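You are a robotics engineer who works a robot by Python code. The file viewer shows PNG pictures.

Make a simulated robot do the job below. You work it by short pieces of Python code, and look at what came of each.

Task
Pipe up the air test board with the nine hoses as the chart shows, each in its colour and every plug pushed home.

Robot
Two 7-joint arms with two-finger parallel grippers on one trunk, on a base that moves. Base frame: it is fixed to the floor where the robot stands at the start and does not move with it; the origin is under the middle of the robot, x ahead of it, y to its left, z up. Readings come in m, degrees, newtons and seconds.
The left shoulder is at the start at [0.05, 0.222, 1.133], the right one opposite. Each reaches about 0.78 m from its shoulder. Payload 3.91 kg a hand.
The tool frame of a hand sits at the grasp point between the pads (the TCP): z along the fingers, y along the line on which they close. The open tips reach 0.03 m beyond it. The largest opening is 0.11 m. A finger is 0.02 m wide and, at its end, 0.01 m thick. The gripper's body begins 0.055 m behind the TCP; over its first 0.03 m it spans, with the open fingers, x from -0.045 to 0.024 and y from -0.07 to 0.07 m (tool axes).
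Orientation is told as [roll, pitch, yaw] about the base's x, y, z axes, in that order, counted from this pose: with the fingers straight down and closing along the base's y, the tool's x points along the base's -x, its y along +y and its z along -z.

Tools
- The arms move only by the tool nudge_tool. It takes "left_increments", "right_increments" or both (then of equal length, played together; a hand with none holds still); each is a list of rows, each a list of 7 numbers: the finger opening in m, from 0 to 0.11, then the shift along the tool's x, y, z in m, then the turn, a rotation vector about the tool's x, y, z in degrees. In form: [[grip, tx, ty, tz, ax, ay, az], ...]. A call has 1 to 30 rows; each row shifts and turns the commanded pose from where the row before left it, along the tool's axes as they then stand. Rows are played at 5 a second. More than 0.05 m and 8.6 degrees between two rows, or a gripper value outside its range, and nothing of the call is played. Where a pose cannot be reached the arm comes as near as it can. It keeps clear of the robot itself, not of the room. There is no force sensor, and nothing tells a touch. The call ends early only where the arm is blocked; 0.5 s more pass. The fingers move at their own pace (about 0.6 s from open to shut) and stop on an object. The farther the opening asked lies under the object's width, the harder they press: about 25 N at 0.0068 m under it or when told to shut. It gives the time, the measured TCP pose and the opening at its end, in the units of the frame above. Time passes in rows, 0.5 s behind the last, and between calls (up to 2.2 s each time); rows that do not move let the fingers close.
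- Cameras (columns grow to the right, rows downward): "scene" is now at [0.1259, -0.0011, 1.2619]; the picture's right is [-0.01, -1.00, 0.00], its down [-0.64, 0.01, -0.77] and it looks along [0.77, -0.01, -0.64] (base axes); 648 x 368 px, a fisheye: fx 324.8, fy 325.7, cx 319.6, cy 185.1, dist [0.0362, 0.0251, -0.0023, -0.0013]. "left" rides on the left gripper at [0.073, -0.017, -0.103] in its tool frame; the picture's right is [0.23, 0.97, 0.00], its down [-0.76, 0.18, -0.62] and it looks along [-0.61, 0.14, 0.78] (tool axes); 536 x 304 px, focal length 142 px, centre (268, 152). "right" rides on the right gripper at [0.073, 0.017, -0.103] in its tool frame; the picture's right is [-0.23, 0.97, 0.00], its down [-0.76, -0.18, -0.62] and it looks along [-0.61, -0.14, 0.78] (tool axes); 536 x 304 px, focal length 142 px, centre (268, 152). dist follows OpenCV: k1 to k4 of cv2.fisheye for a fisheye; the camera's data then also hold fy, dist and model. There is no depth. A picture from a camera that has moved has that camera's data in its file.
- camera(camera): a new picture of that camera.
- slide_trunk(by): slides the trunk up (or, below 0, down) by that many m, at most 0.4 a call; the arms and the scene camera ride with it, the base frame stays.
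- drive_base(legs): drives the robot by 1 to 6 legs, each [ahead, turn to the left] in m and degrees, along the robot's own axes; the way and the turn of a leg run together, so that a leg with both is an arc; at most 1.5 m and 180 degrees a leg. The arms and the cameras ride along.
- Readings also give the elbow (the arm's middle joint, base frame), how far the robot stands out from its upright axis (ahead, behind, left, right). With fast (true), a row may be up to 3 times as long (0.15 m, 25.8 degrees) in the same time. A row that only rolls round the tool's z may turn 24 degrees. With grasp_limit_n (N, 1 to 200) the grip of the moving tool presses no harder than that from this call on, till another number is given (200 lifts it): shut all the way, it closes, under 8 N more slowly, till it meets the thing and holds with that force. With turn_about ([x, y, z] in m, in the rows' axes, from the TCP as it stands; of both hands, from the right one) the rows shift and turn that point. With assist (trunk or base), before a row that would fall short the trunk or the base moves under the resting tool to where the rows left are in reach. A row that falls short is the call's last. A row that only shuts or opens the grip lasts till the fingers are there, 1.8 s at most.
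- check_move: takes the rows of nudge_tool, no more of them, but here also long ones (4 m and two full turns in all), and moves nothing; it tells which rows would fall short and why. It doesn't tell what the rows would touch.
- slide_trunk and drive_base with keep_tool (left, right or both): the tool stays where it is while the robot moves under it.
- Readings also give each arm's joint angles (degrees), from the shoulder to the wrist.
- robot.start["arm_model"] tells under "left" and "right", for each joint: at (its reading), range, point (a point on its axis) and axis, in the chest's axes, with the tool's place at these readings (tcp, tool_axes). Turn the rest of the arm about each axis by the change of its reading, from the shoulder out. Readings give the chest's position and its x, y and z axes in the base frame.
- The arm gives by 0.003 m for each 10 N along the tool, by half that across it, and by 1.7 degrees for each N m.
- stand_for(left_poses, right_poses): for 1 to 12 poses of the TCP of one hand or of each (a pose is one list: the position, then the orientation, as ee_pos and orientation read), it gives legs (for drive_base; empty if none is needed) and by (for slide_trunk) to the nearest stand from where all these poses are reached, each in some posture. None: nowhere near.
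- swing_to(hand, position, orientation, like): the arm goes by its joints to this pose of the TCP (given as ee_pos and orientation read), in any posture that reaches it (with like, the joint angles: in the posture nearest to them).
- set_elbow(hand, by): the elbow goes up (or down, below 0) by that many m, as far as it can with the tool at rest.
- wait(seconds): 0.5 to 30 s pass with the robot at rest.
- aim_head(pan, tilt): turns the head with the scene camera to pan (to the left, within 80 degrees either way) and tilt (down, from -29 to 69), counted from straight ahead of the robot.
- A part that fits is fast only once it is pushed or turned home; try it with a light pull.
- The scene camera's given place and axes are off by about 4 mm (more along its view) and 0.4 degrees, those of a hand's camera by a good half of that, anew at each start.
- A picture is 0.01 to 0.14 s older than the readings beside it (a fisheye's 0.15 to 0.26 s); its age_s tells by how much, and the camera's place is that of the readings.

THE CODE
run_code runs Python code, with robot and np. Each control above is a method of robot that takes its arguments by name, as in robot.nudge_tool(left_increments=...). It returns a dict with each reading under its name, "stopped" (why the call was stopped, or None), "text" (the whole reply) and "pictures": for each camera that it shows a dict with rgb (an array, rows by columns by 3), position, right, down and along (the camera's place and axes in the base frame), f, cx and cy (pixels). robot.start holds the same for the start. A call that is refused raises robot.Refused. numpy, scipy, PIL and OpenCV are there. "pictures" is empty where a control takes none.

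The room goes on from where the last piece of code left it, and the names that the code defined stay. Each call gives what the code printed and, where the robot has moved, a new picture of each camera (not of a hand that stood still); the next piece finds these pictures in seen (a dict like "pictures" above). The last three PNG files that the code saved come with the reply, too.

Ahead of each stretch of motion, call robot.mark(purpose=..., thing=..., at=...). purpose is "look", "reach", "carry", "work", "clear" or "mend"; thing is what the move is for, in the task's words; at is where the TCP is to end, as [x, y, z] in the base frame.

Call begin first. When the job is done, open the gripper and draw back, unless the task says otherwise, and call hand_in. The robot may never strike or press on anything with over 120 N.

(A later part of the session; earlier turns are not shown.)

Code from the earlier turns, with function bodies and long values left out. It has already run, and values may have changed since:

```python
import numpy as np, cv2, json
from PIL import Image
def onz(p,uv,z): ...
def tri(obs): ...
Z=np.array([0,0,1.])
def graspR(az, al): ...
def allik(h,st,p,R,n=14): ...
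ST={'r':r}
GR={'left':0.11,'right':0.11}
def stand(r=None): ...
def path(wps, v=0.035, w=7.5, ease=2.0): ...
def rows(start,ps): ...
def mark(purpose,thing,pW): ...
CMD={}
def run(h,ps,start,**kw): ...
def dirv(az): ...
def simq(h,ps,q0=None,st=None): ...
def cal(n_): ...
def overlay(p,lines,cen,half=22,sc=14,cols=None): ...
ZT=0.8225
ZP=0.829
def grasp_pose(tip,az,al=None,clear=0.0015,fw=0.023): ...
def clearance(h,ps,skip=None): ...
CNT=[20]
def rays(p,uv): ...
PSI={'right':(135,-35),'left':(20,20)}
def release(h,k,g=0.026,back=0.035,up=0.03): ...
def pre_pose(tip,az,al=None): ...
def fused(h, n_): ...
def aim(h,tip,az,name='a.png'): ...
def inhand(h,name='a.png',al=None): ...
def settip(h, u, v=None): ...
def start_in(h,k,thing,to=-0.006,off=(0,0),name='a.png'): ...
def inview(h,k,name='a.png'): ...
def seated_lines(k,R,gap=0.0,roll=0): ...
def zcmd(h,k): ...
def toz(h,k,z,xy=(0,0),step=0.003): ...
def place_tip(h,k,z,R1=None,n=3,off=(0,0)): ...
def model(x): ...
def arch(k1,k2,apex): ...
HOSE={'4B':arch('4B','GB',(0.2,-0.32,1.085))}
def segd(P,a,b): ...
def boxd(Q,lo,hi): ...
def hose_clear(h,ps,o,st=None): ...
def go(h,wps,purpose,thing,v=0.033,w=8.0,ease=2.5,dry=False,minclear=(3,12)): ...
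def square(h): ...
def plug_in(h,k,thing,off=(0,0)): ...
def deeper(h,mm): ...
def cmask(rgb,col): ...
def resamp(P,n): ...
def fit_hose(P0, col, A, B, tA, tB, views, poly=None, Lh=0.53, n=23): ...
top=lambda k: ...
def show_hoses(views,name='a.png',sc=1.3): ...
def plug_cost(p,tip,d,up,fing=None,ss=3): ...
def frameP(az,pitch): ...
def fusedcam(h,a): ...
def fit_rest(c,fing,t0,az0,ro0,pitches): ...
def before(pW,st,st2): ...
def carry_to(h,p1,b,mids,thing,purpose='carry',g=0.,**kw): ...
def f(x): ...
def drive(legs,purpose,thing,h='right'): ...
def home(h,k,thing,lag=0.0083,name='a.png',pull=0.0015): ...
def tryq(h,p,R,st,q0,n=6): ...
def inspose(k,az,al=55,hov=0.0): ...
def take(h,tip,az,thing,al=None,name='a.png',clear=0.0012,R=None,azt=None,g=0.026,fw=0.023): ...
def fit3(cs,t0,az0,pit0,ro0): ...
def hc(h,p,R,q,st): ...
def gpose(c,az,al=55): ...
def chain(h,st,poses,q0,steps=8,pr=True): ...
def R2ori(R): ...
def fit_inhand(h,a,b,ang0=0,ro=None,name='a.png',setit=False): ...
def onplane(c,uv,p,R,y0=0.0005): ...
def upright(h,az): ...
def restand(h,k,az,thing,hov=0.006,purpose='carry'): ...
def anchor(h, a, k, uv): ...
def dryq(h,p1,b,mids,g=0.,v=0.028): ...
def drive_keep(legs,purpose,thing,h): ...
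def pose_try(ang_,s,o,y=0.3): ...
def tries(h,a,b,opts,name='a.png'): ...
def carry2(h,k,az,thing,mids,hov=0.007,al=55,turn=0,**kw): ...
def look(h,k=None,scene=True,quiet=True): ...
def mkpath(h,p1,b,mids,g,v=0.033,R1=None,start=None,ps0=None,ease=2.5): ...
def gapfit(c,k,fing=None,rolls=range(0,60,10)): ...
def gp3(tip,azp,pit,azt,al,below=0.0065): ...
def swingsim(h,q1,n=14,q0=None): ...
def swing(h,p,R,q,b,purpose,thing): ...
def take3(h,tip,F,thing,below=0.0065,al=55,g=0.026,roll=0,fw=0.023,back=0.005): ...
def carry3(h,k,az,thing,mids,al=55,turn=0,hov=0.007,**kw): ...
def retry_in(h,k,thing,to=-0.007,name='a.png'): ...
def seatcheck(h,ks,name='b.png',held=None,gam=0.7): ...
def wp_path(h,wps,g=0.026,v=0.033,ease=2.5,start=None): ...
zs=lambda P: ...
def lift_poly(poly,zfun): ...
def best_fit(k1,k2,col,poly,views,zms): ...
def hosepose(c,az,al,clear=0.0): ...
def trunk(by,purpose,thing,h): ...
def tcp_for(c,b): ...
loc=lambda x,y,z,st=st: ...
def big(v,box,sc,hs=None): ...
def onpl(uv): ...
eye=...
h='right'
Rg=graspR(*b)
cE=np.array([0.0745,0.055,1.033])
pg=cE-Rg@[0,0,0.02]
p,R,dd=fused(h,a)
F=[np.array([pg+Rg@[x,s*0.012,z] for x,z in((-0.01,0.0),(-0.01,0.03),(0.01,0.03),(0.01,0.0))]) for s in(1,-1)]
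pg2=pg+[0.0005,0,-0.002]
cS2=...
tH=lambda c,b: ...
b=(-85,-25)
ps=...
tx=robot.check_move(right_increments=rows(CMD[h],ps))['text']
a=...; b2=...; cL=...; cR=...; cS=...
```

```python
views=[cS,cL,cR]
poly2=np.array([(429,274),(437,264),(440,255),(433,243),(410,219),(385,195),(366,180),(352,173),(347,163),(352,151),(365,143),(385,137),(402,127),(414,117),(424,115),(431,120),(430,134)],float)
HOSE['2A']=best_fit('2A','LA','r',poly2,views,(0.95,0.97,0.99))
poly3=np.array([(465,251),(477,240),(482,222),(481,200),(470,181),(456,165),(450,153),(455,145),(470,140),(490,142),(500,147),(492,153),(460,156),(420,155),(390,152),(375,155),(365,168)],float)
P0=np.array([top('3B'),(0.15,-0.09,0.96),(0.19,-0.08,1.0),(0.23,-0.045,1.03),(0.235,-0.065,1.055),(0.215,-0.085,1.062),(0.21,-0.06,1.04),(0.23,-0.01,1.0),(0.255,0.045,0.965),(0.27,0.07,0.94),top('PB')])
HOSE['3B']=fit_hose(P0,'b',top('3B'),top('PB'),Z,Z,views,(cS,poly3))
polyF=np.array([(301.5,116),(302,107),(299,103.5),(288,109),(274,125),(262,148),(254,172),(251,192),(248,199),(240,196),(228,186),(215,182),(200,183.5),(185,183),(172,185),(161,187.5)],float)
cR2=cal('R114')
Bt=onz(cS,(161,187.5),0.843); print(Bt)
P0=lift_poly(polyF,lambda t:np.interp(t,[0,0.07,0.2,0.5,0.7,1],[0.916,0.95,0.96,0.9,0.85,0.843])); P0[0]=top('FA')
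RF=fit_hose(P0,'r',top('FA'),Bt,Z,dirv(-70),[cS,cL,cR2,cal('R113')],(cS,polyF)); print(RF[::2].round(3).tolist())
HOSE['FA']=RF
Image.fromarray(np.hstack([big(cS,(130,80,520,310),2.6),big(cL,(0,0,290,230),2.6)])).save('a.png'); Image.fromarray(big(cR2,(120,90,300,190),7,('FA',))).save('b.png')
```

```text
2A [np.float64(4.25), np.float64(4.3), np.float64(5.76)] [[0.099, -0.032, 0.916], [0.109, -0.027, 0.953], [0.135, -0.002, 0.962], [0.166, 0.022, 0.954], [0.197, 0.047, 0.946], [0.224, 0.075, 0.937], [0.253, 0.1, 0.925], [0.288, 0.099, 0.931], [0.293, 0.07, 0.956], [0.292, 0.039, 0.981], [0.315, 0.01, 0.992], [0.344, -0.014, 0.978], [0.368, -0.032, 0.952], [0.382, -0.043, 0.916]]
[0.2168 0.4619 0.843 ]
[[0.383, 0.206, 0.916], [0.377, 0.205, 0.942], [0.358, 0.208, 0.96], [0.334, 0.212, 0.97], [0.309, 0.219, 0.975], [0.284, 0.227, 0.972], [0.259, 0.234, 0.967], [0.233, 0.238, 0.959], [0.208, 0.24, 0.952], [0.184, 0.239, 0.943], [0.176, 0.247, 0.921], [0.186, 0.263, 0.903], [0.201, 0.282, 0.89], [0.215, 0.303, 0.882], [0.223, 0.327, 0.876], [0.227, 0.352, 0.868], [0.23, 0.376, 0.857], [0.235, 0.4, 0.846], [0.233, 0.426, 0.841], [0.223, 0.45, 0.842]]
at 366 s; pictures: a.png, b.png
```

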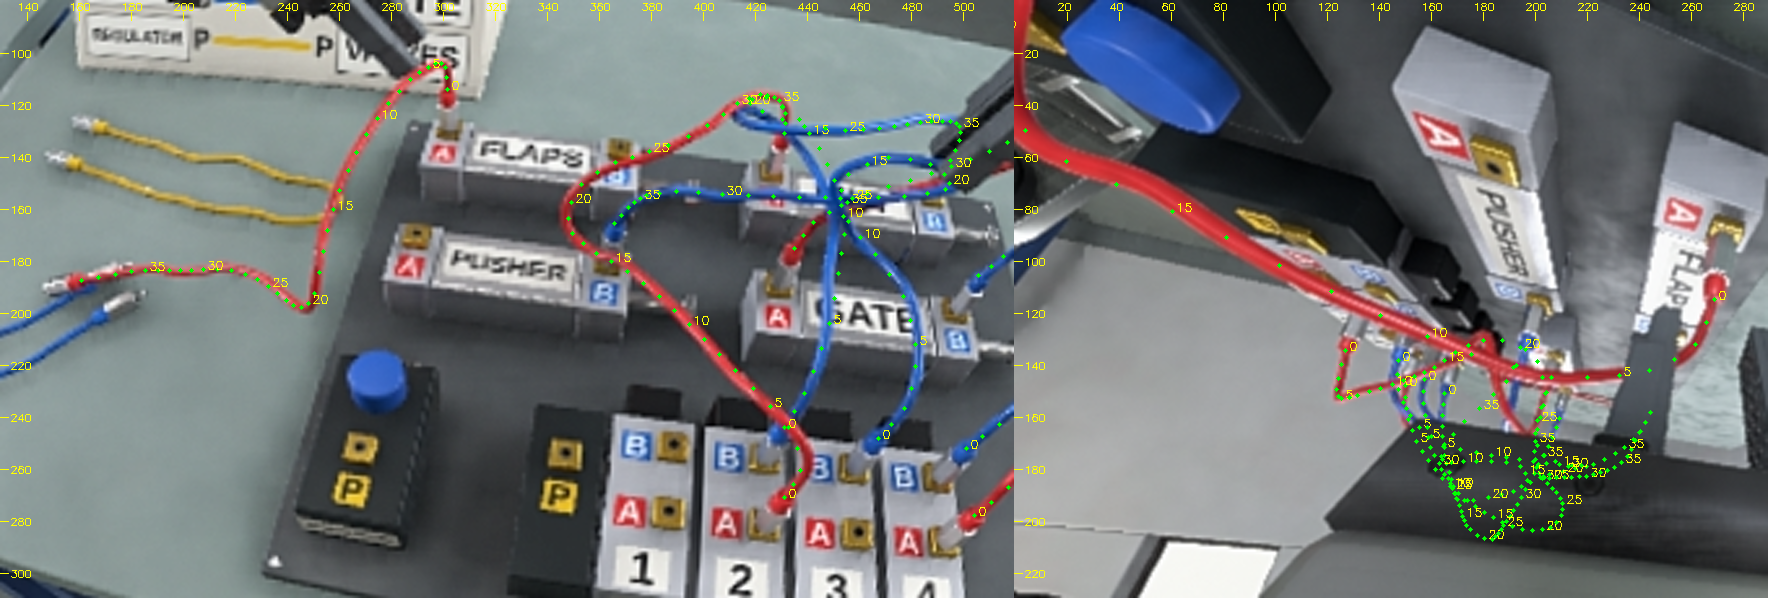

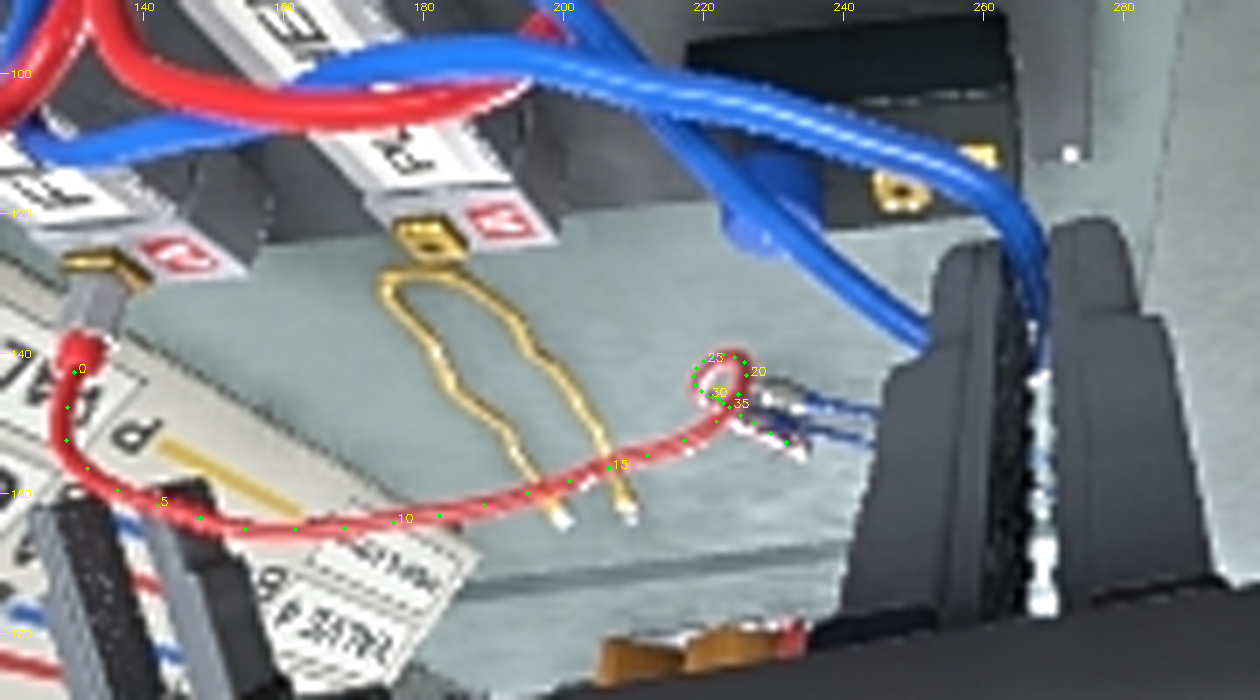

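```python
h='left'; st=stand(); ql=np.array(ST['r']['left_joint angles']); tipB=np.array([0.2234,0.4133,ZP]); print(ql,PSI[h])
for al in(55,48):
    gP,gR=grasp_pose(tipB,-45,al,0.0005)
    for q,ez in sorted(allik(h,st,gP,gR,30),key=lambda x:x[1])[::2]: print(al,q.round(0).astype(int).tolist(),round(ez,2))
p1,R1=pre_pose(tipB,-45,50); print(p1)
for psi in(315,-45):
    ps=mkpath(h,p1,(psi,50),[((0.36,0.30,1.03),0.15),((0.26,0.43,1.02),0.6),((0.185,0.462,0.94),0.93)],0.026)
    print(robot.check_move(left_increments=rows(CMD[h],ps if len(ps)<=30 else ps[::-2][::-1]))['text'])
```

```text
[ 77.6  39.3 -82.4  64.1 112.2 -68.8 -65.3] (95, -35)
55 [-19, 37, 21, 96, -90, 62, -70] 0.98
55 [-16, 81, -25, 96, -16, 24, -110] 1.15
55 [83, 9, 135, 96, 124, 100, -163] 1.15
55 [18, 85, -65, 96, 4, 23, -125] 1.17
55 [86, 12, 138, 96, 120, 97, -165] 1.17
55 [39, 85, -87, 96, 10, 24, -130] 1.17
55 [49, 85, -98, 96, 13, 24, -132] 1.17
55 [54, 85, -104, 96, 14, 24, -133] 1.18
55 [61, 85, -111, 96, 16, 24, -134] 1.18
55 [67, 85, -118, 96, 17, 24, -136] 1.18
55 [72, 85, -123, 96, -161, -24, 43] 1.18
55 [76, 84, -127, 96, 20, 25, -138] 1.18
55 [80, 84, -132, 96, 22, 25, -139] 1.18
55 [87, 83, -140, 96, 25, 25, -142] 1.19
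48 [-16, 81, -22, 99, 138, -22, 98] 1.15
48 [-11, 83, -29, 99, -38, 21, -86] 1.16
48 [9, 85, -52, 99, -28, 19, -94] 1.17
48 [36, 86, -81, 99, -20, 18, -100] 1.18
48 [46, 86, -91, 99, -17, 18, -102] 1.18
48 [49, 86, -94, 99, -16, 18, -103] 1.18
48 [62, 86, -107, 99, -13, 18, -105] 1.18
48 [66, 86, -112, 99, -12, 18, -107] 1.18
48 [72, 86, -118, 99, -10, 18, -108] 1.18
48 [75, 86, -122, 99, -9, 18, -109] 1.19
48 [86, 85, -134, 99, -4, 18, -113] 1.19
48 [94, 84, -142, 99, 0, 17, -117] 1.19
[0.1792 0.4575 0.8902]
left rows 29 clear [41 69] [[78, 40, -83, 64, 114, -69, -65], [82, 50, -84, 65, 129, -75, -40], [77, 64, -85, 71, 144, -71, -15], [74, 80, -88, 83, 152, -61, 14], [75, 93, -96, 97, 152, -48, 47], [76, 99, -108, 105, 153, -31, 76], [76, 95, -117, 104, 159, -23, 81]] 0.0002
to hoses: hand [14, 37, 69, 88, 105, 122, 139, 136, 134, 129, 120, 105, 88, 47, 22] arm [172, 207, 242, 262, 269, 261, 253, 250, 254, 256, 252, 246, 236, 212, 196]
every row is in reach
left rows 22 clear [41 69] [[79, 40, -83, 65, 113, -69, -67], [86, 57, -85, 82, 107, -70, -95], [85, 78, -88, 100, 103, -60, -134], [138, 102, -144, 117, 92, -50, -169], [-33, 108, -23, 105, 38, 26, -145], [-33, 105, -22, 104, 33, 25, -143]] 0.0513
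to hoses: hand [16, 52, 88, 114, 134, 140, 141, 127, 102, 71, 28] arm [173, 217, 243, 258, 274, 290, 292, 282, 258, 237, 201]
left hand would fall short: row 16, 17, 18, 19, 20, 21 (row 16: joint 7 at its end (1 is at the shoulder); short by 0.017 m and 8.0 degrees; another posture of the arm reaches the last pose; with assist the robot looks for a place from which the rows are in reach)
at 366 s; pictures: scene
```

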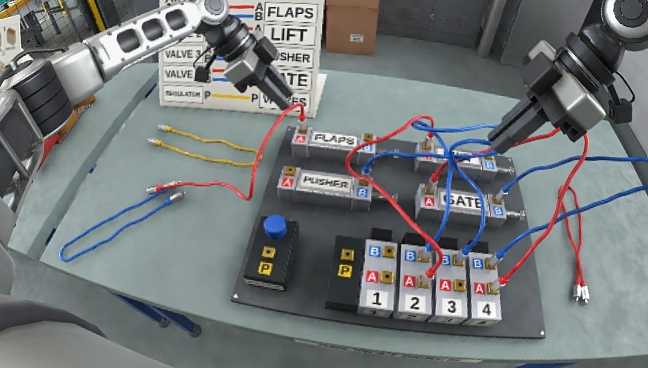

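```python
for al in(47,44):
    p1,R1=pre_pose(tipB,-45,al); gP,gR=grasp_pose(tipB,-45,al,0.0005)
    ps=mkpath(h,p1,(315,al),[((0.365,0.30,1.025),0.15),((0.26,0.43,1.02),0.6),((0.185,0.462,0.94),0.93)],0.026)
    q=simq(h,ps)[-1][0]; q,e=tryq(h,gP,gR,st,q); print(al,'grasp',q.round(0),e,hc(h,gP,gR,q,st))
    pI,RI=inspose('1B',-27,al,0.007)
    wps=[(gP,gR,0.),(gP+[-0.012,-0.015,0.05],graspR(310,al-6),0.),(np.array([0.155,0.33,1.0]),graspR(262,5),0.),(np.array([0.125,0.16,1.02]),graspR(195,-25),0.),(pI+[-0.003,0.008,0.04],graspR(156,al-89),0.),(pI,RI,0.)]
    ps=path(wps,v=0.028,w=8,ease=3); o=simq(h,ps,q); print(len(ps),[x[0].round(0).astype(int).tolist() for x in o[::3]+[o[-1]]],max(e for _,e in o)); hose_clear(h,ps,o); print(clearance(h,ps))
```

```text
left rows 29 clear [42 74] [[78, 40, -83, 64, 114, -69, -65], [82, 49, -84, 64, 128, -74, -40], [77, 64, -85, 71, 143, -69, -14], [76, 80, -89, 85, 149, -59, 17], [77, 94, -96, 99, 146, -47, 53], [73, 99, -105, 106, 145, -31, 84], [70, 95, -109, 105, 147, -22, 94]] 0.0001
to hoses: hand [14, 37, 67, 86, 104, 121, 138, 135, 134, 130, 120, 105, 87, 47, 23] arm [172, 205, 239, 259, 268, 260, 254, 253, 258, 261, 257, 250, 239, 214, 197]
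47 grasp [  58.   86. -103.  100.  160.  -18.   81.] 0.00015314440854666636 (0, 152, array([-0.1018,  0.5938,  1.1812]))
29 [[58, 87, -102, 101, 156, -18, 85], [69, 93, -99, 112, 113, -32, 127], [79, 88, -93, 119, 98, -60, 138], [86, 77, -91, 123, 93, -80, 137], [90, 64, -92, 130, 87, -88, 136], [93, 51, -94, 135, 81, -93, 133], [96, 36, -97, 137, 73, -96, 129], [97, 21, -102, 137, 62, -96, 123], [91, 13, -109, 135, 40, -90, 113], [79, 12, -114, 129, 22, -85, 104], [77, 13, -113, 128, 20, -85, 102]] 0.00019395414408073224
to hoses: hand [0, 25, 64, 78, 90, 83, 55, 48, 57, 73, 93, 68, 25, 26, 33] arm [155, 183, 225, 245, 232, 220, 215, 219, 229, 237, 234, 215, 190, 155, 143]
[[  5  17  38  61  80  95 107 119 129 138 146 151 154 156 150 104  91  93  99 101 108 103  97  88  75  56  34  20  16]
 [ 38  52  77 106 132 153 171 188 203 216 227 216 201 184 170 171 179 180 179 178 175 167 158 146 129 107  84  70  66]]
left rows 29 clear [43 80] [[78, 40, -83, 64, 113, -69, -65], [82, 50, -84, 65, 128, -73, -39], [78, 65, -86, 74, 141, -67, -12], [78, 81, -90, 87, 146, -57, 20], [79, 95, -96, 101, 141, -46, 58], [73, 99, -103, 107, 137, -31, 93], [69, 94, -106, 106, 135, -23, 107]] 0.0001
to hoses: hand [14, 37, 67, 86, 103, 121, 138, 135, 134, 130, 119, 104, 86, 47, 24] arm [172, 205, 239, 258, 270, 263, 257, 256, 262, 265, 261, 254, 242, 215, 197]
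44 grasp [  66.   86. -109.  101.  146.  -17.   96.] 6.900485703385348e-05 (0, 152, array([-0.0997,  0.5936,  1.1834]))
29 [[66, 87, -108, 102, 142, -18, 100], [74, 92, -102, 113, 106, -35, 134], [81, 87, -94, 119, 96, -62, 140], [87, 76, -92, 123, 93, -80, 138], [91, 64, -93, 130, 87, -88, 136], [93, 50, -95, 135, 81, -92, 133], [96, 35, -98, 137, 73, -95, 128], [97, 20, -102, 137, 61, -96, 123], [91, 12, -111, 136, 36, -92, 115], [79, 12, -116, 129, 17, -86, 106], [76, 13, -115, 129, 15, -86, 103]] 0.0001694467536796856
to hoses: hand [0, 25, 64, 79, 91, 80, 53, 48, 58, 74, 95, 66, 24, 27, 33] arm [155, 184, 227, 242, 230, 219, 215, 219, 230, 237, 232, 214, 189, 156, 139]
[[  5  17  38  62  81  96 109 120 131 140 147 151 155 148 103  90  92  93 100 102 116 102  96  87  74  55  33  20  15]
 [ 42  57  81 111 136 157 175 192 207 219 229 202 201 171 170 172 179 180 180 178 173 166 155 142 125 102  79  66  61]]
at 366 s; pictures: none, as the robot has not moved
```

```python
al=46; p1,R1=pre_pose(tipB,-45,al)
ps=mkpath(h,p1,(315,al),[((0.368,0.30,1.025),0.15),((0.26,0.43,1.02),0.6),((0.185,0.462,0.94),0.93)],0.023)
tx=robot.check_move(left_increments=rows(CMD[h],ps))['text']; print(tx)
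if 'every row' in tx:
    mark('reach','blue hose plug',p1); run(h,ps,CMD[h]); PSI[h]=(315,al)
    tip,az=aim(h,tipB,-45)
```

```text
left rows 29 clear [42 76] [[78, 40, -83, 64, 114, -69, -65], [82, 49, -84, 63, 128, -74, -40], [78, 64, -85, 71, 142, -69, -14], [76, 81, -89, 86, 148, -58, 18], [78, 94, -96, 100, 145, -47, 54], [73, 99, -104, 107, 142, -31, 87], [70, 95, -108, 106, 143, -23, 98]] 0.0001
to hoses: hand [14, 37, 68, 88, 105, 122, 138, 135, 134, 130, 120, 105, 86, 47, 23] arm [172, 206, 240, 259, 269, 262, 255, 254, 259, 262, 259, 252, 240, 214, 197]
every row is in reach
>> left joints allow a turn about the tool's z of: [270.0, -80.0]
rows 29 err mm [ 2.3  1.4 -0.6] deg [-0.35  0.34  0.05]
left p [0.1838 0.4566 0.8923] z [ 0.505 -0.512 -0.695] x [ 0.496 -0.486  0.719] w 0.0231 q [53.3, 94.1, -92.6, 105.2, 147.1, -22.4, 95.1] elb [-0.132  0.598  1.204] t 371.8
spread [[0.2, -0.2, -0.7], [-2.0, -0.7, 0.2]]
plug [0.2242 0.4168 0.829 ] -45.3 16.87 roll -1 moved [0.8 3.5 0. ] -0.3
at 372 s; pictures: scene, left, a.png
```

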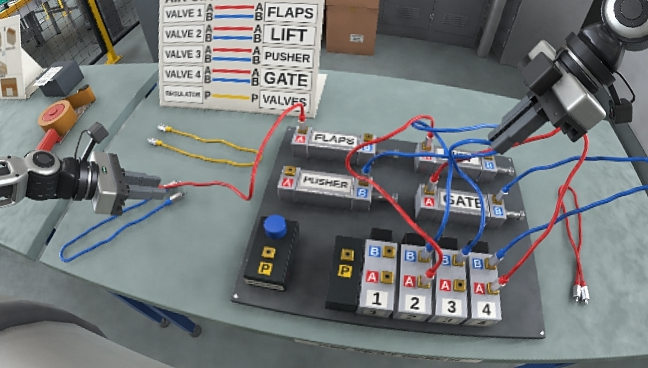

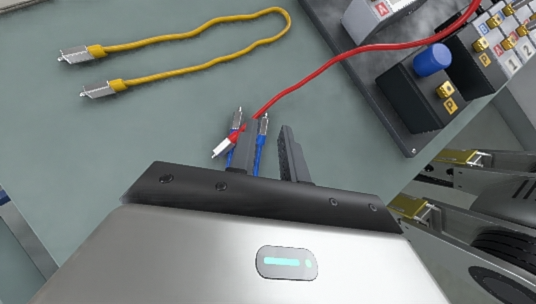

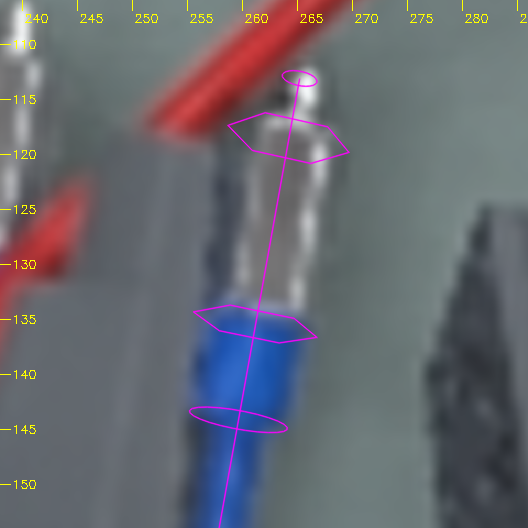

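```python
a='L%d'%CNT[0]; c,p,R=fusedcam(h,a); cS0=cal('S115')
# red hose near the plug: rays of this picture against the scene rays of the older one
red=resamp(np.array([(215,182),(200,183.5),(185,183),(172,185),(161,187.5),(157,188)],float),200)[0]
o=[]
for uv in [(275,101),(268,106),(260,112),(254,117),(243,128),(235,135)]:
    best=min(((np.abs(np.array(e)).sum(),X) for X,e in (tri([(c,uv),(cS0,u2)]) for u2 in red)),key=lambda x:x[0]); X=best[1]; rel=X-(tip-0.023*dirv(az))
    print(uv,round(best[0],1),X.round(4),'ahead',round(rel@dirv(az)*1e3,1),'left',round(rel@dirv(az+90)*1e3,1),'up',round((X[2]-ZT)*1e3,1))
Image.fromarray(big(c,(200,85,310,180),9,())).save('a.png')
```

```text
(275, 101) 0.0 [0.2228 0.4093 0.8593] ahead 27.4 left -6.3 up 36.8
(268, 106) 0.1 [0.2233 0.4184 0.8552] ahead 21.3 left 0.5 up 32.7
(260, 112) 0.0 [0.2234 0.4294 0.851 ] ahead 13.5 left 8.2 up 28.5
(254, 117) 0.1 [0.2231 0.4381 0.8477] ahead 7.0 left 14.2 up 25.2
(243, 128) 0.1 [0.2201 0.4561 0.8423] ahead -7.8 left 24.7 up 19.8
(235, 135) 0.0 [0.219  0.4686 0.8382] ahead -17.5 left 32.7 up 15.7
at 372 s; pictures: a.png
```

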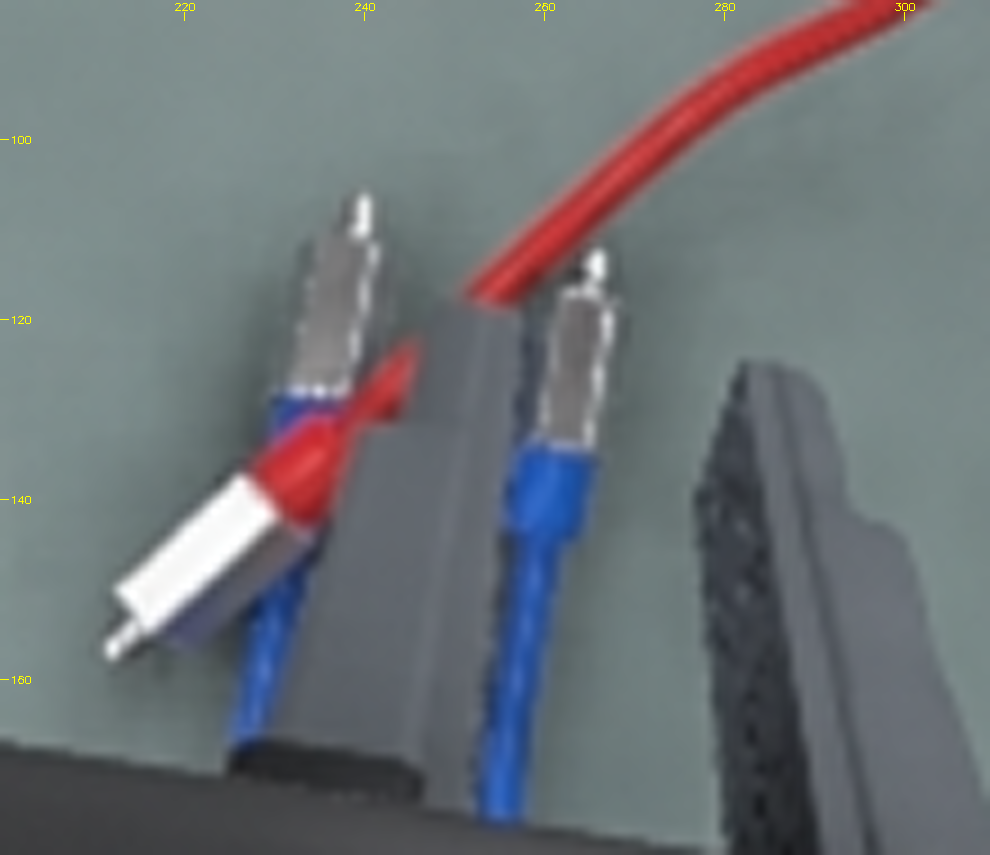

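```python
d=dirv(az); tp=tip+0.0013*dirv(az-90); gP,gR=grasp_pose(tp,az,al,0.0007); p0,R0_=CMD[h]; g=0.0205
wps=[(p0,R0_,GR[h]),(gP-0.026*d+[0,0,0.022],gR,g),(gP-0.021*d+[0,0,0.005],gR,g),(gP-0.010*d+[0,0,0.0012],gR,g),(gP,gR,g)]
ps=path(wps,v=0.011,ease=2); ps=[(p_,R_,g) for p_,R_,_ in ps]; ps+=[ps[-1],(gP,gR,0.0)]
# a change of under 3 mm would go by way of a wider opening
ps=[(p_,R_,0.0198 if g_>0 else 0.0) for p_,R_,g_ in ps]
tx=robot.check_move(left_increments=rows(wps[0],ps))['text']; print(tx,clearance(h,ps).min(1))
if 'every row' in tx:
    mark('reach','blue hose plug',gP); run(h,ps,wps[0]); PSI[h]=(az+360,al); inhand(h,'a.png',al)
```

```text
every row is in reach [ 1 35]
>> left joints allow a turn about the tool's z of: [260.0, -90.0]
rows 10 err mm [-0.4 -1.   0.8] deg [ 0.22 -0.08 -0.08]
left p [0.1964 0.4416 0.852 ] z [ 0.506 -0.51  -0.696] x [ 0.486 -0.498  0.718] w 0.0139 q [52.8, 86.6, -96.4, 100.0, 153.7, -18.2, 86.8] elb [-0.105  0.596  1.182] t 374.3
spread [[2.1, 2.0, -0.2], [-0.6, 0.3, 0.6]] corner above table mm 1.6
in hand [10.8 -0.4 44.4] [ 0.696 -0.022  0.718] roll 7 17.25 px [268.9 114.1]
at 374 s; pictures: scene, left, a.png
```

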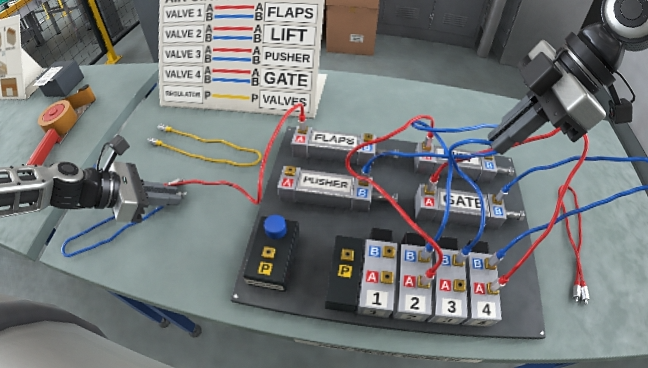

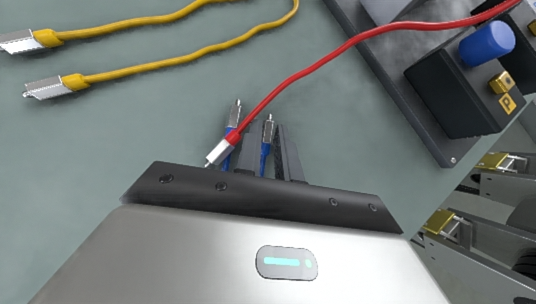

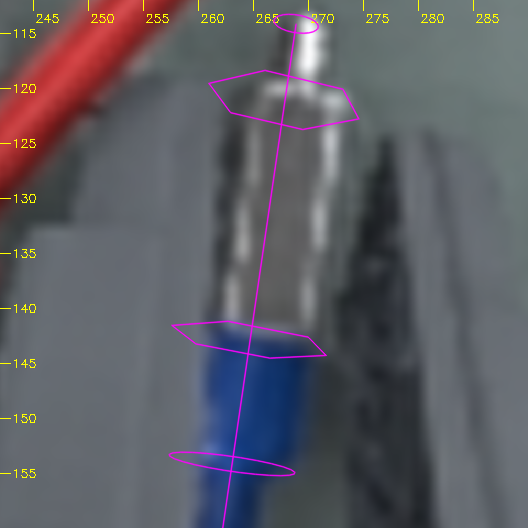

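```python
settip(h,269.5); square(h); p0=CMD[h][0]
mids=[(p0+[-0.02,-0.018,0.028],(313,43)),(p0+[-0.04,-0.05,0.095],(296,28)),((0.14,0.30,1.01),(255,2)),((0.12,0.15,1.02),(195,-25)),((0.04,),(156,-43))]
carry3(h,'1B',-27,'blue hose plug',mids,al=46,dry=True,v=0.027)
```

```text
end [0.1209 0.0343 0.9264]
[[54, 87, -98, 101, 153, -18, 88], [68, 94, -95, 118, 104, -39, 135], [82, 82, -90, 125, 94, -73, 141], [90, 63, -91, 131, 89, -89, 140], [94, 44, -95, 136, 80, -94, 135], [98, 23, -100, 136, 69, -96, 127], [92, 10, -109, 133, 41, -90, 114], [77, 13, -114, 129, 19, -86, 103], [77, 13, -114, 129, 19, -86, 103]]
rows 29 clear [ 4 38] [0 0] sim end [  77.   13. -114.  129.   19.  -86.  103.] max err 0.0002
to hoses: hand [0, 28, 63, 82, 93, 77, 55, 52, 65, 81, 101, 60, 15, 23, 32] arm [156, 180, 223, 246, 233, 223, 219, 223, 233, 239, 231, 211, 185, 154, 144]
NOT RUN: every row is in reach
at 374 s; pictures: scene
```

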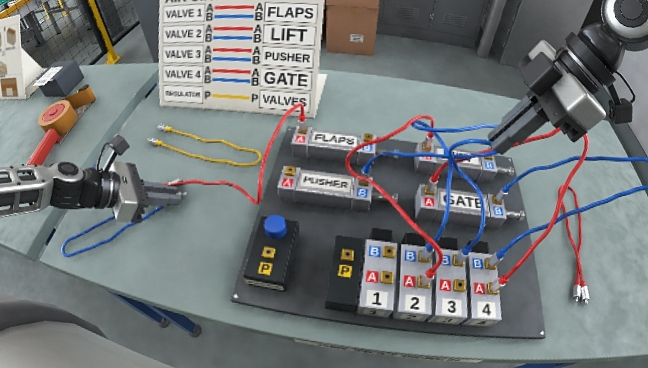

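```python
mids=[(p0+[-0.02,-0.018,0.028],(313,43)),(p0+[-0.04,-0.05,0.085],(296,28)),((0.14,0.30,0.985),(255,2)),((0.118,0.15,0.995),(195,-25)),((0.035,),(156,-43))]
carry3(h,'1B',-27,'blue hose plug',mids,al=46,v=0.027)
```

```text
end [0.1209 0.0343 0.9264]
rows 29 clear [ 4 38] [0 0] sim end [  77.   13. -114.  129.   19.  -86.  103.] max err 0.0002
to hoses: hand [0, 28, 59, 72, 79, 68, 42, 33, 48, 68, 88, 56, 15, 23, 32] arm [156, 180, 218, 237, 218, 203, 195, 199, 211, 218, 213, 197, 178, 154, 144]
>> left joints allow a turn about the tool's z of: [120.0, -140.0]
rows 29 err mm [-0.5 -2.3 -2. ] deg [-0.05  0.25  0.16]
left p [0.1204 0.032  0.9244] z [ 0.62  -0.311 -0.721] x [-0.642  0.328 -0.693] w 0.0143 q [82.7, 8.9, -118.9, 127.8, 21.5, -83.8, 109.8] elb [0.149 0.317 1.162] t 380.5
marks ['h1A', 'l1A', 'h1B', 'l1B', 'l2A', 'l2B', 'h3A', 'l3A', 'l4A', 'lPA', 'lPB', 'hVP', 'lVP']
tip-hole mm [-0.6 -3.3  5.7] axis [-0.002 -0.001 -1.   ] hole px resid [-0.32  0.07]
at 381 s; pictures: scene, left, a.png
```

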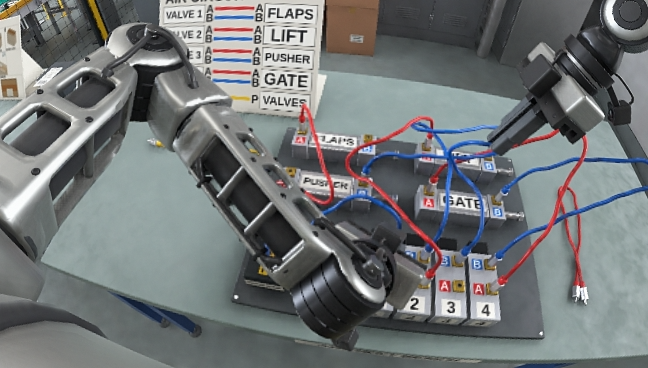

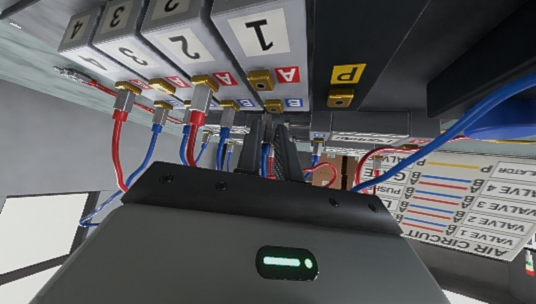

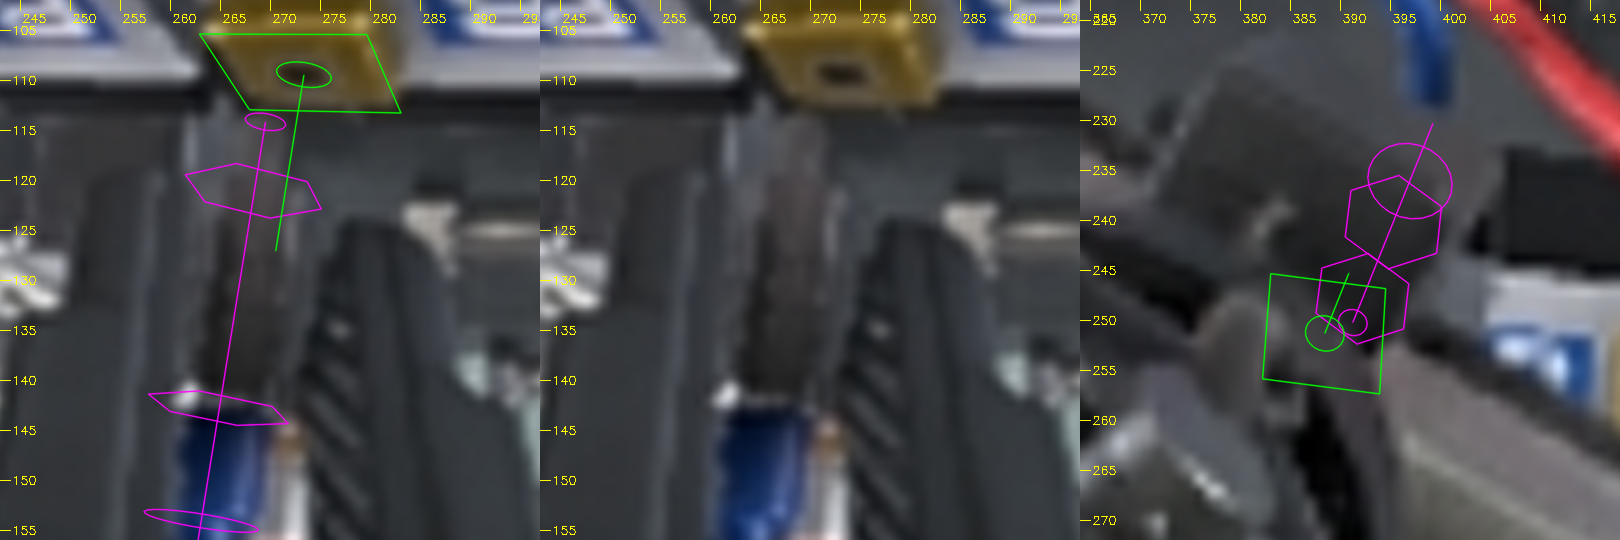

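```python
plug_in(h,'1B','blue hose')
```

```text
correct [-0.6 -3.3  5.7]
>> left joints allow a turn about the tool's z of: [110.0, -130.0]
rows 6 err mm [0.8 0.5 5.9] deg [-0.2  -0.33  0.05]
left p [0.1218 0.0347 0.9179] z [ 0.625 -0.314 -0.714] x [-0.636  0.325 -0.7  ] w 0.0143 q [81.5, 9.5, -120.2, 127.1, 19.1, -83.3, 110.1] elb [0.149 0.323 1.154] t 381.9
tip-hole [ 0.6 -0.3 -2.3] lag [ 0.3 -0.3  5.1]
>> left joints allow a turn about the tool's z of: [110.0, -130.0]
rows 9 err mm [ 1.   0.2 -0.9] deg [-0.16 -0.24 -0.15]
left p [0.1219 0.0345 0.9121] z [ 0.623 -0.315 -0.716] x [-0.636  0.328 -0.698] w 0.0141 q [81.3, 9.5, -120.9, 126.7, 18.6, -82.6, 110.3] elb [0.15  0.321 1.155] t 383.8
tip-hole [ 0.6 -0.6 -7.9] lag [ 0.5 -0.4 -1.5]
at 384 s; pictures: scene, left, a.png, b.png
```

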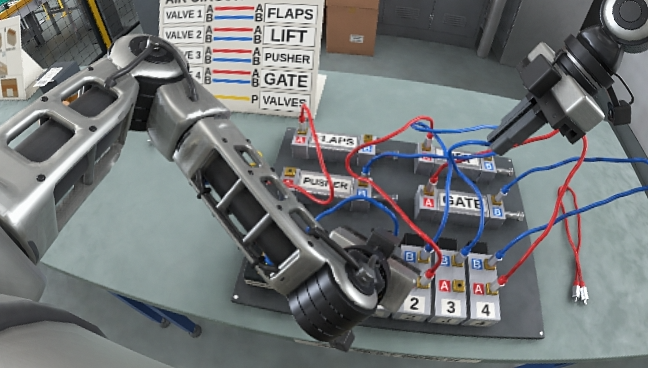

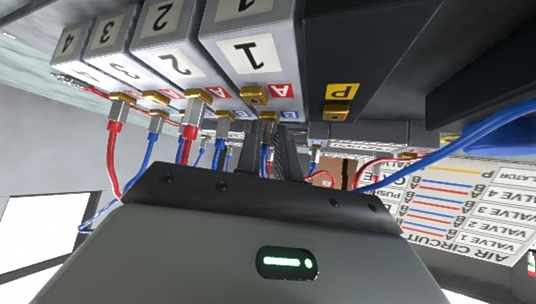

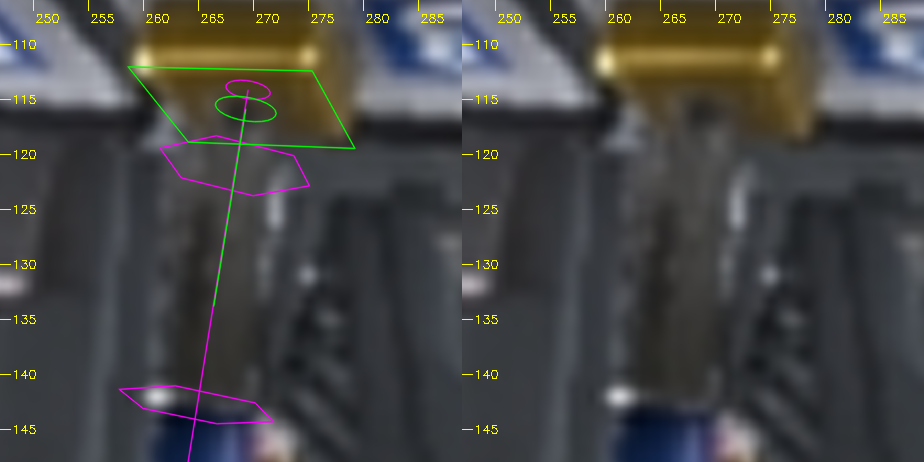

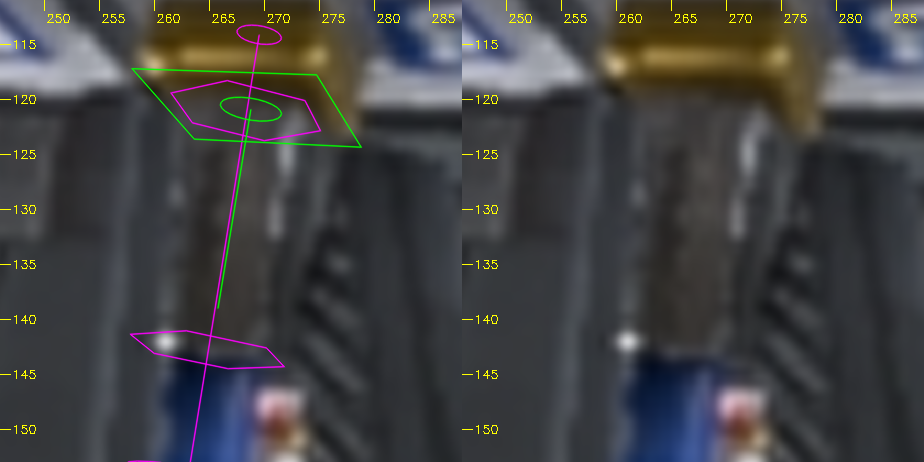

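```python
release(h,'1B',g=0.026,back=0.03,up=0.045); a,b=look(h); CMD[h]=fused(h,a)[:2]; a2,_=look('right',scene=False); print(a,b,a2)
Image.fromarray(np.hstack([big(cal(a),(250,0,536,230),3.5,()),big(cal(a2),(180,80,340,208),6.3,())[:805]])).save('a.png')
```

```text
>> left joints allow a turn about the tool's z of: [140.0, -140.0]
rows 5 err mm [0.9 1.7 2.4] deg [-0.02  0.03 -0.15]
left p [0.1032 0.0454 0.982 ] z [ 0.62  -0.313 -0.719] x [-0.64   0.329 -0.695] w 0.0262 q [88.1, 11.3, -111.7, 137.5, 29.7, -89.9, 108.9] elb [0.153 0.331 1.189] t 385.5
L122 S122 R123
at 386 s; pictures: scene, left
```

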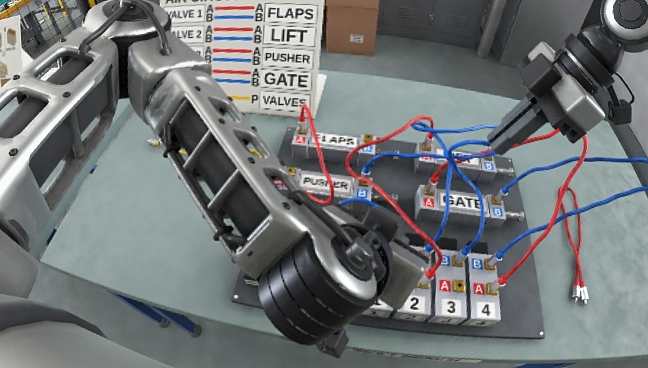

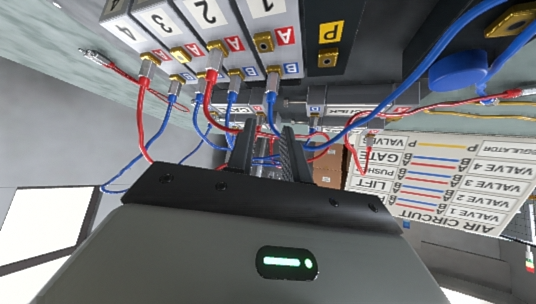

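```python
Image.fromarray(big(cal('L122'),(250,0,536,200),5.5,())).save('a.png'); Image.fromarray(big(cal('R123'),(190,80,350,200),8,())).save('b.png')
```

```text
at 386 s; pictures: a.png, b.png
```

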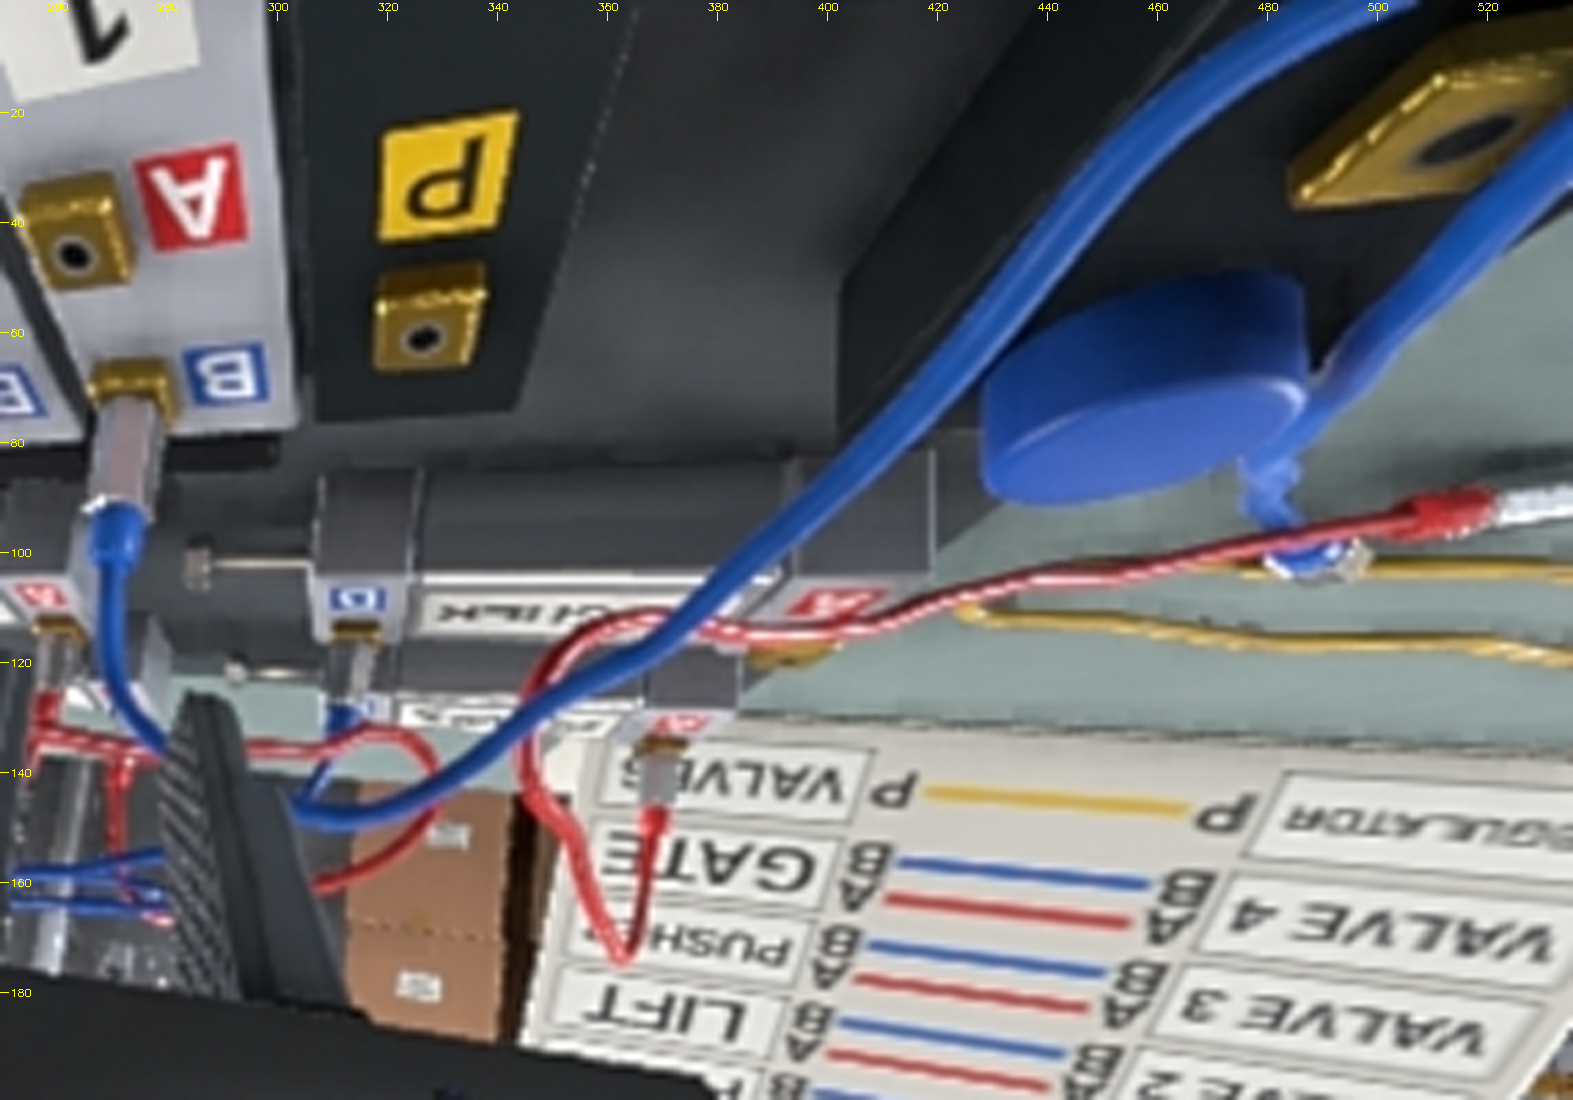

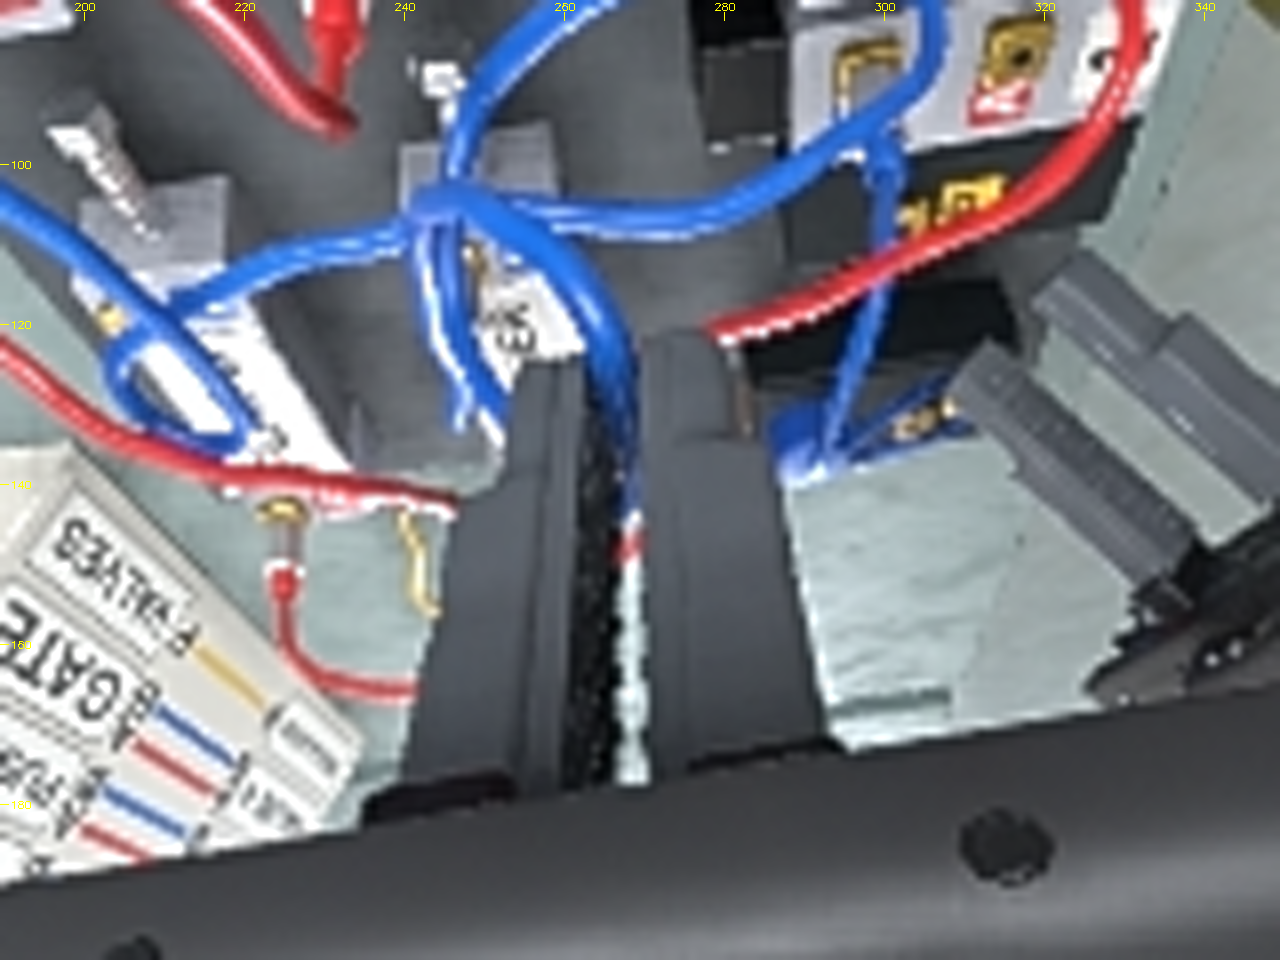

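```python
c=cal('L122')
for uv,z in [((488,101),0.83),((496,100),0.829),((513,92),0.835),((535,91),0.83),((480,88),0.84)]: print(uv,onz(c,uv,z).round(3))
print(c['position'])
Image.fromarray(big(c,(440,60,536,130),14,())).save('a.png')
```

```text
(488, 101) [0.302 0.348 0.83 ]
(496, 100) [0.301 0.356 0.829]
(513, 92) [0.268 0.345 0.835]
(535, 91) [0.275 0.373 0.83 ]
(480, 88) [0.248 0.296 0.84 ]
[-0.0143  0.0859  1.0035]
at 386 s; pictures: a.png
```

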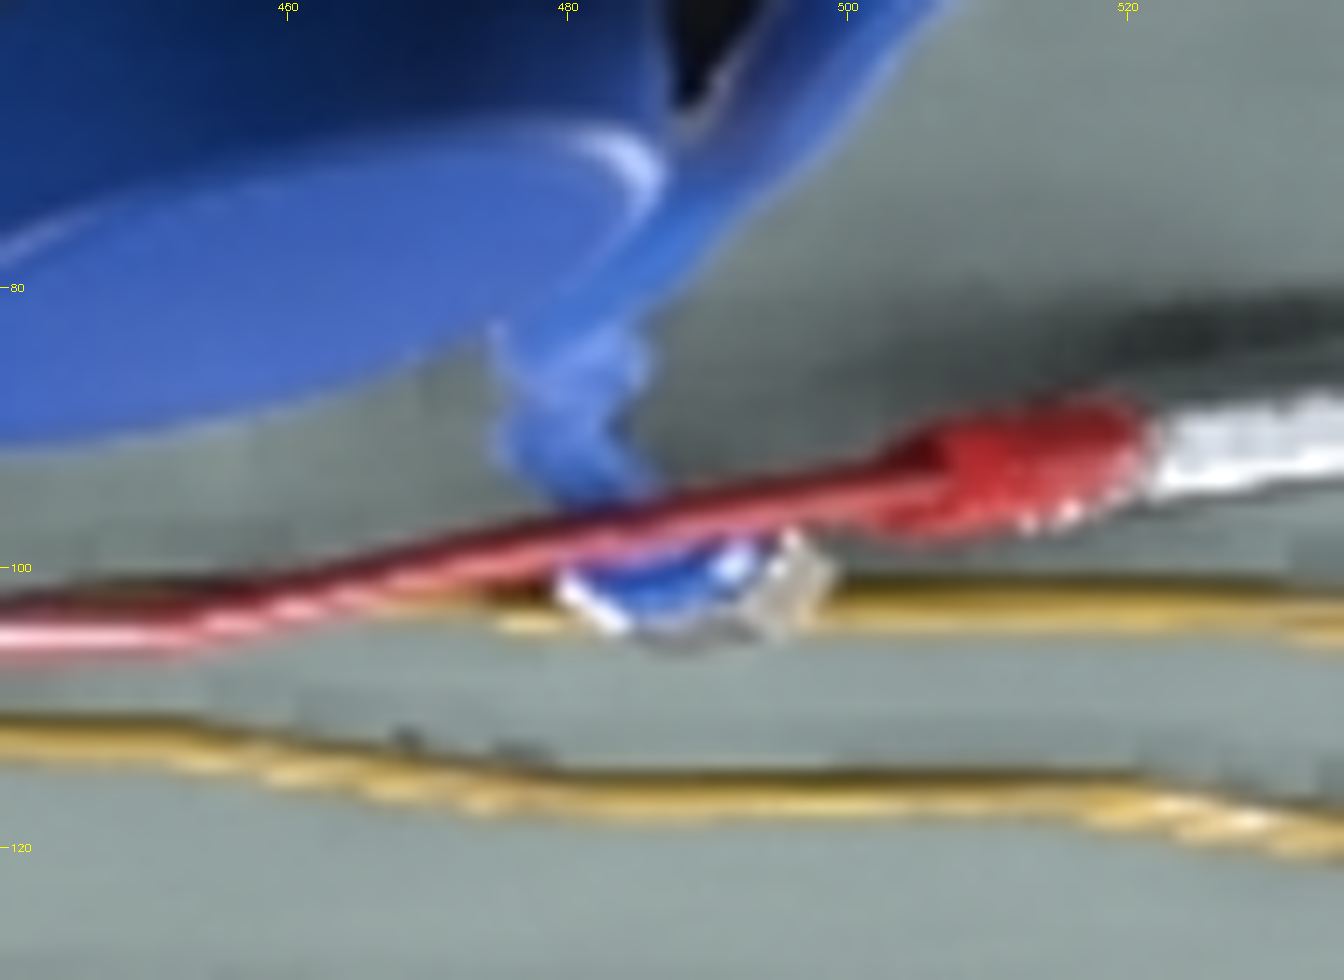

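```python
b=(35,28); p1=np.array([0.215,0.375,1.03]); print(PSI[h])
ps=mkpath(h,p1,b,[((0.12,0.10,1.04),0.15),((0.18,0.27,1.06),0.65)],0.026)
tx=robot.check_move(left_increments=rows(CMD[h],ps))['text']; print(tx)
if 'every row' in tx:
    mark('reach','blue hose plug',p1); run(h,ps,CMD[h]); PSI[h]=b
    a,b2=look(h); CMD[h]=fused(h,a)[:2]; cL=cal(a); cS=cal(b2); print(a,b2)
    Image.fromarray(big(cS,(170,90,450,310),5,())).save('a.png'); Image.fromarray(big(cL,(230,70,450,240),6,())).save('b.png')
```

```text
(153, -44)
left rows 20 clear [ 77 126] [[87, 13, -110, 138, 30, -90, 106], [92, 40, -90, 141, 62, -82, 45], [98, 58, -91, 137, 77, -83, -11], [98, 66, -95, 131, 72, -91, -59], [94, 70, -96, 129, 61, -90, -83]] 0.0143
to hoses: hand [25, 63, 101, 106, 91, 82, 84, 91, 106, 111] arm [194, 226, 243, 252, 258, 258, 257, 250, 237, 224]
left hand would fall short: row 5 (row 5: joint 4 at its end (1 is at the shoulder); short by 0.025 m and 7.0 degrees; another posture of the arm reaches the last pose; with assist the robot looks for a place from which the rows are in reach)
at 386 s; pictures: scene
```

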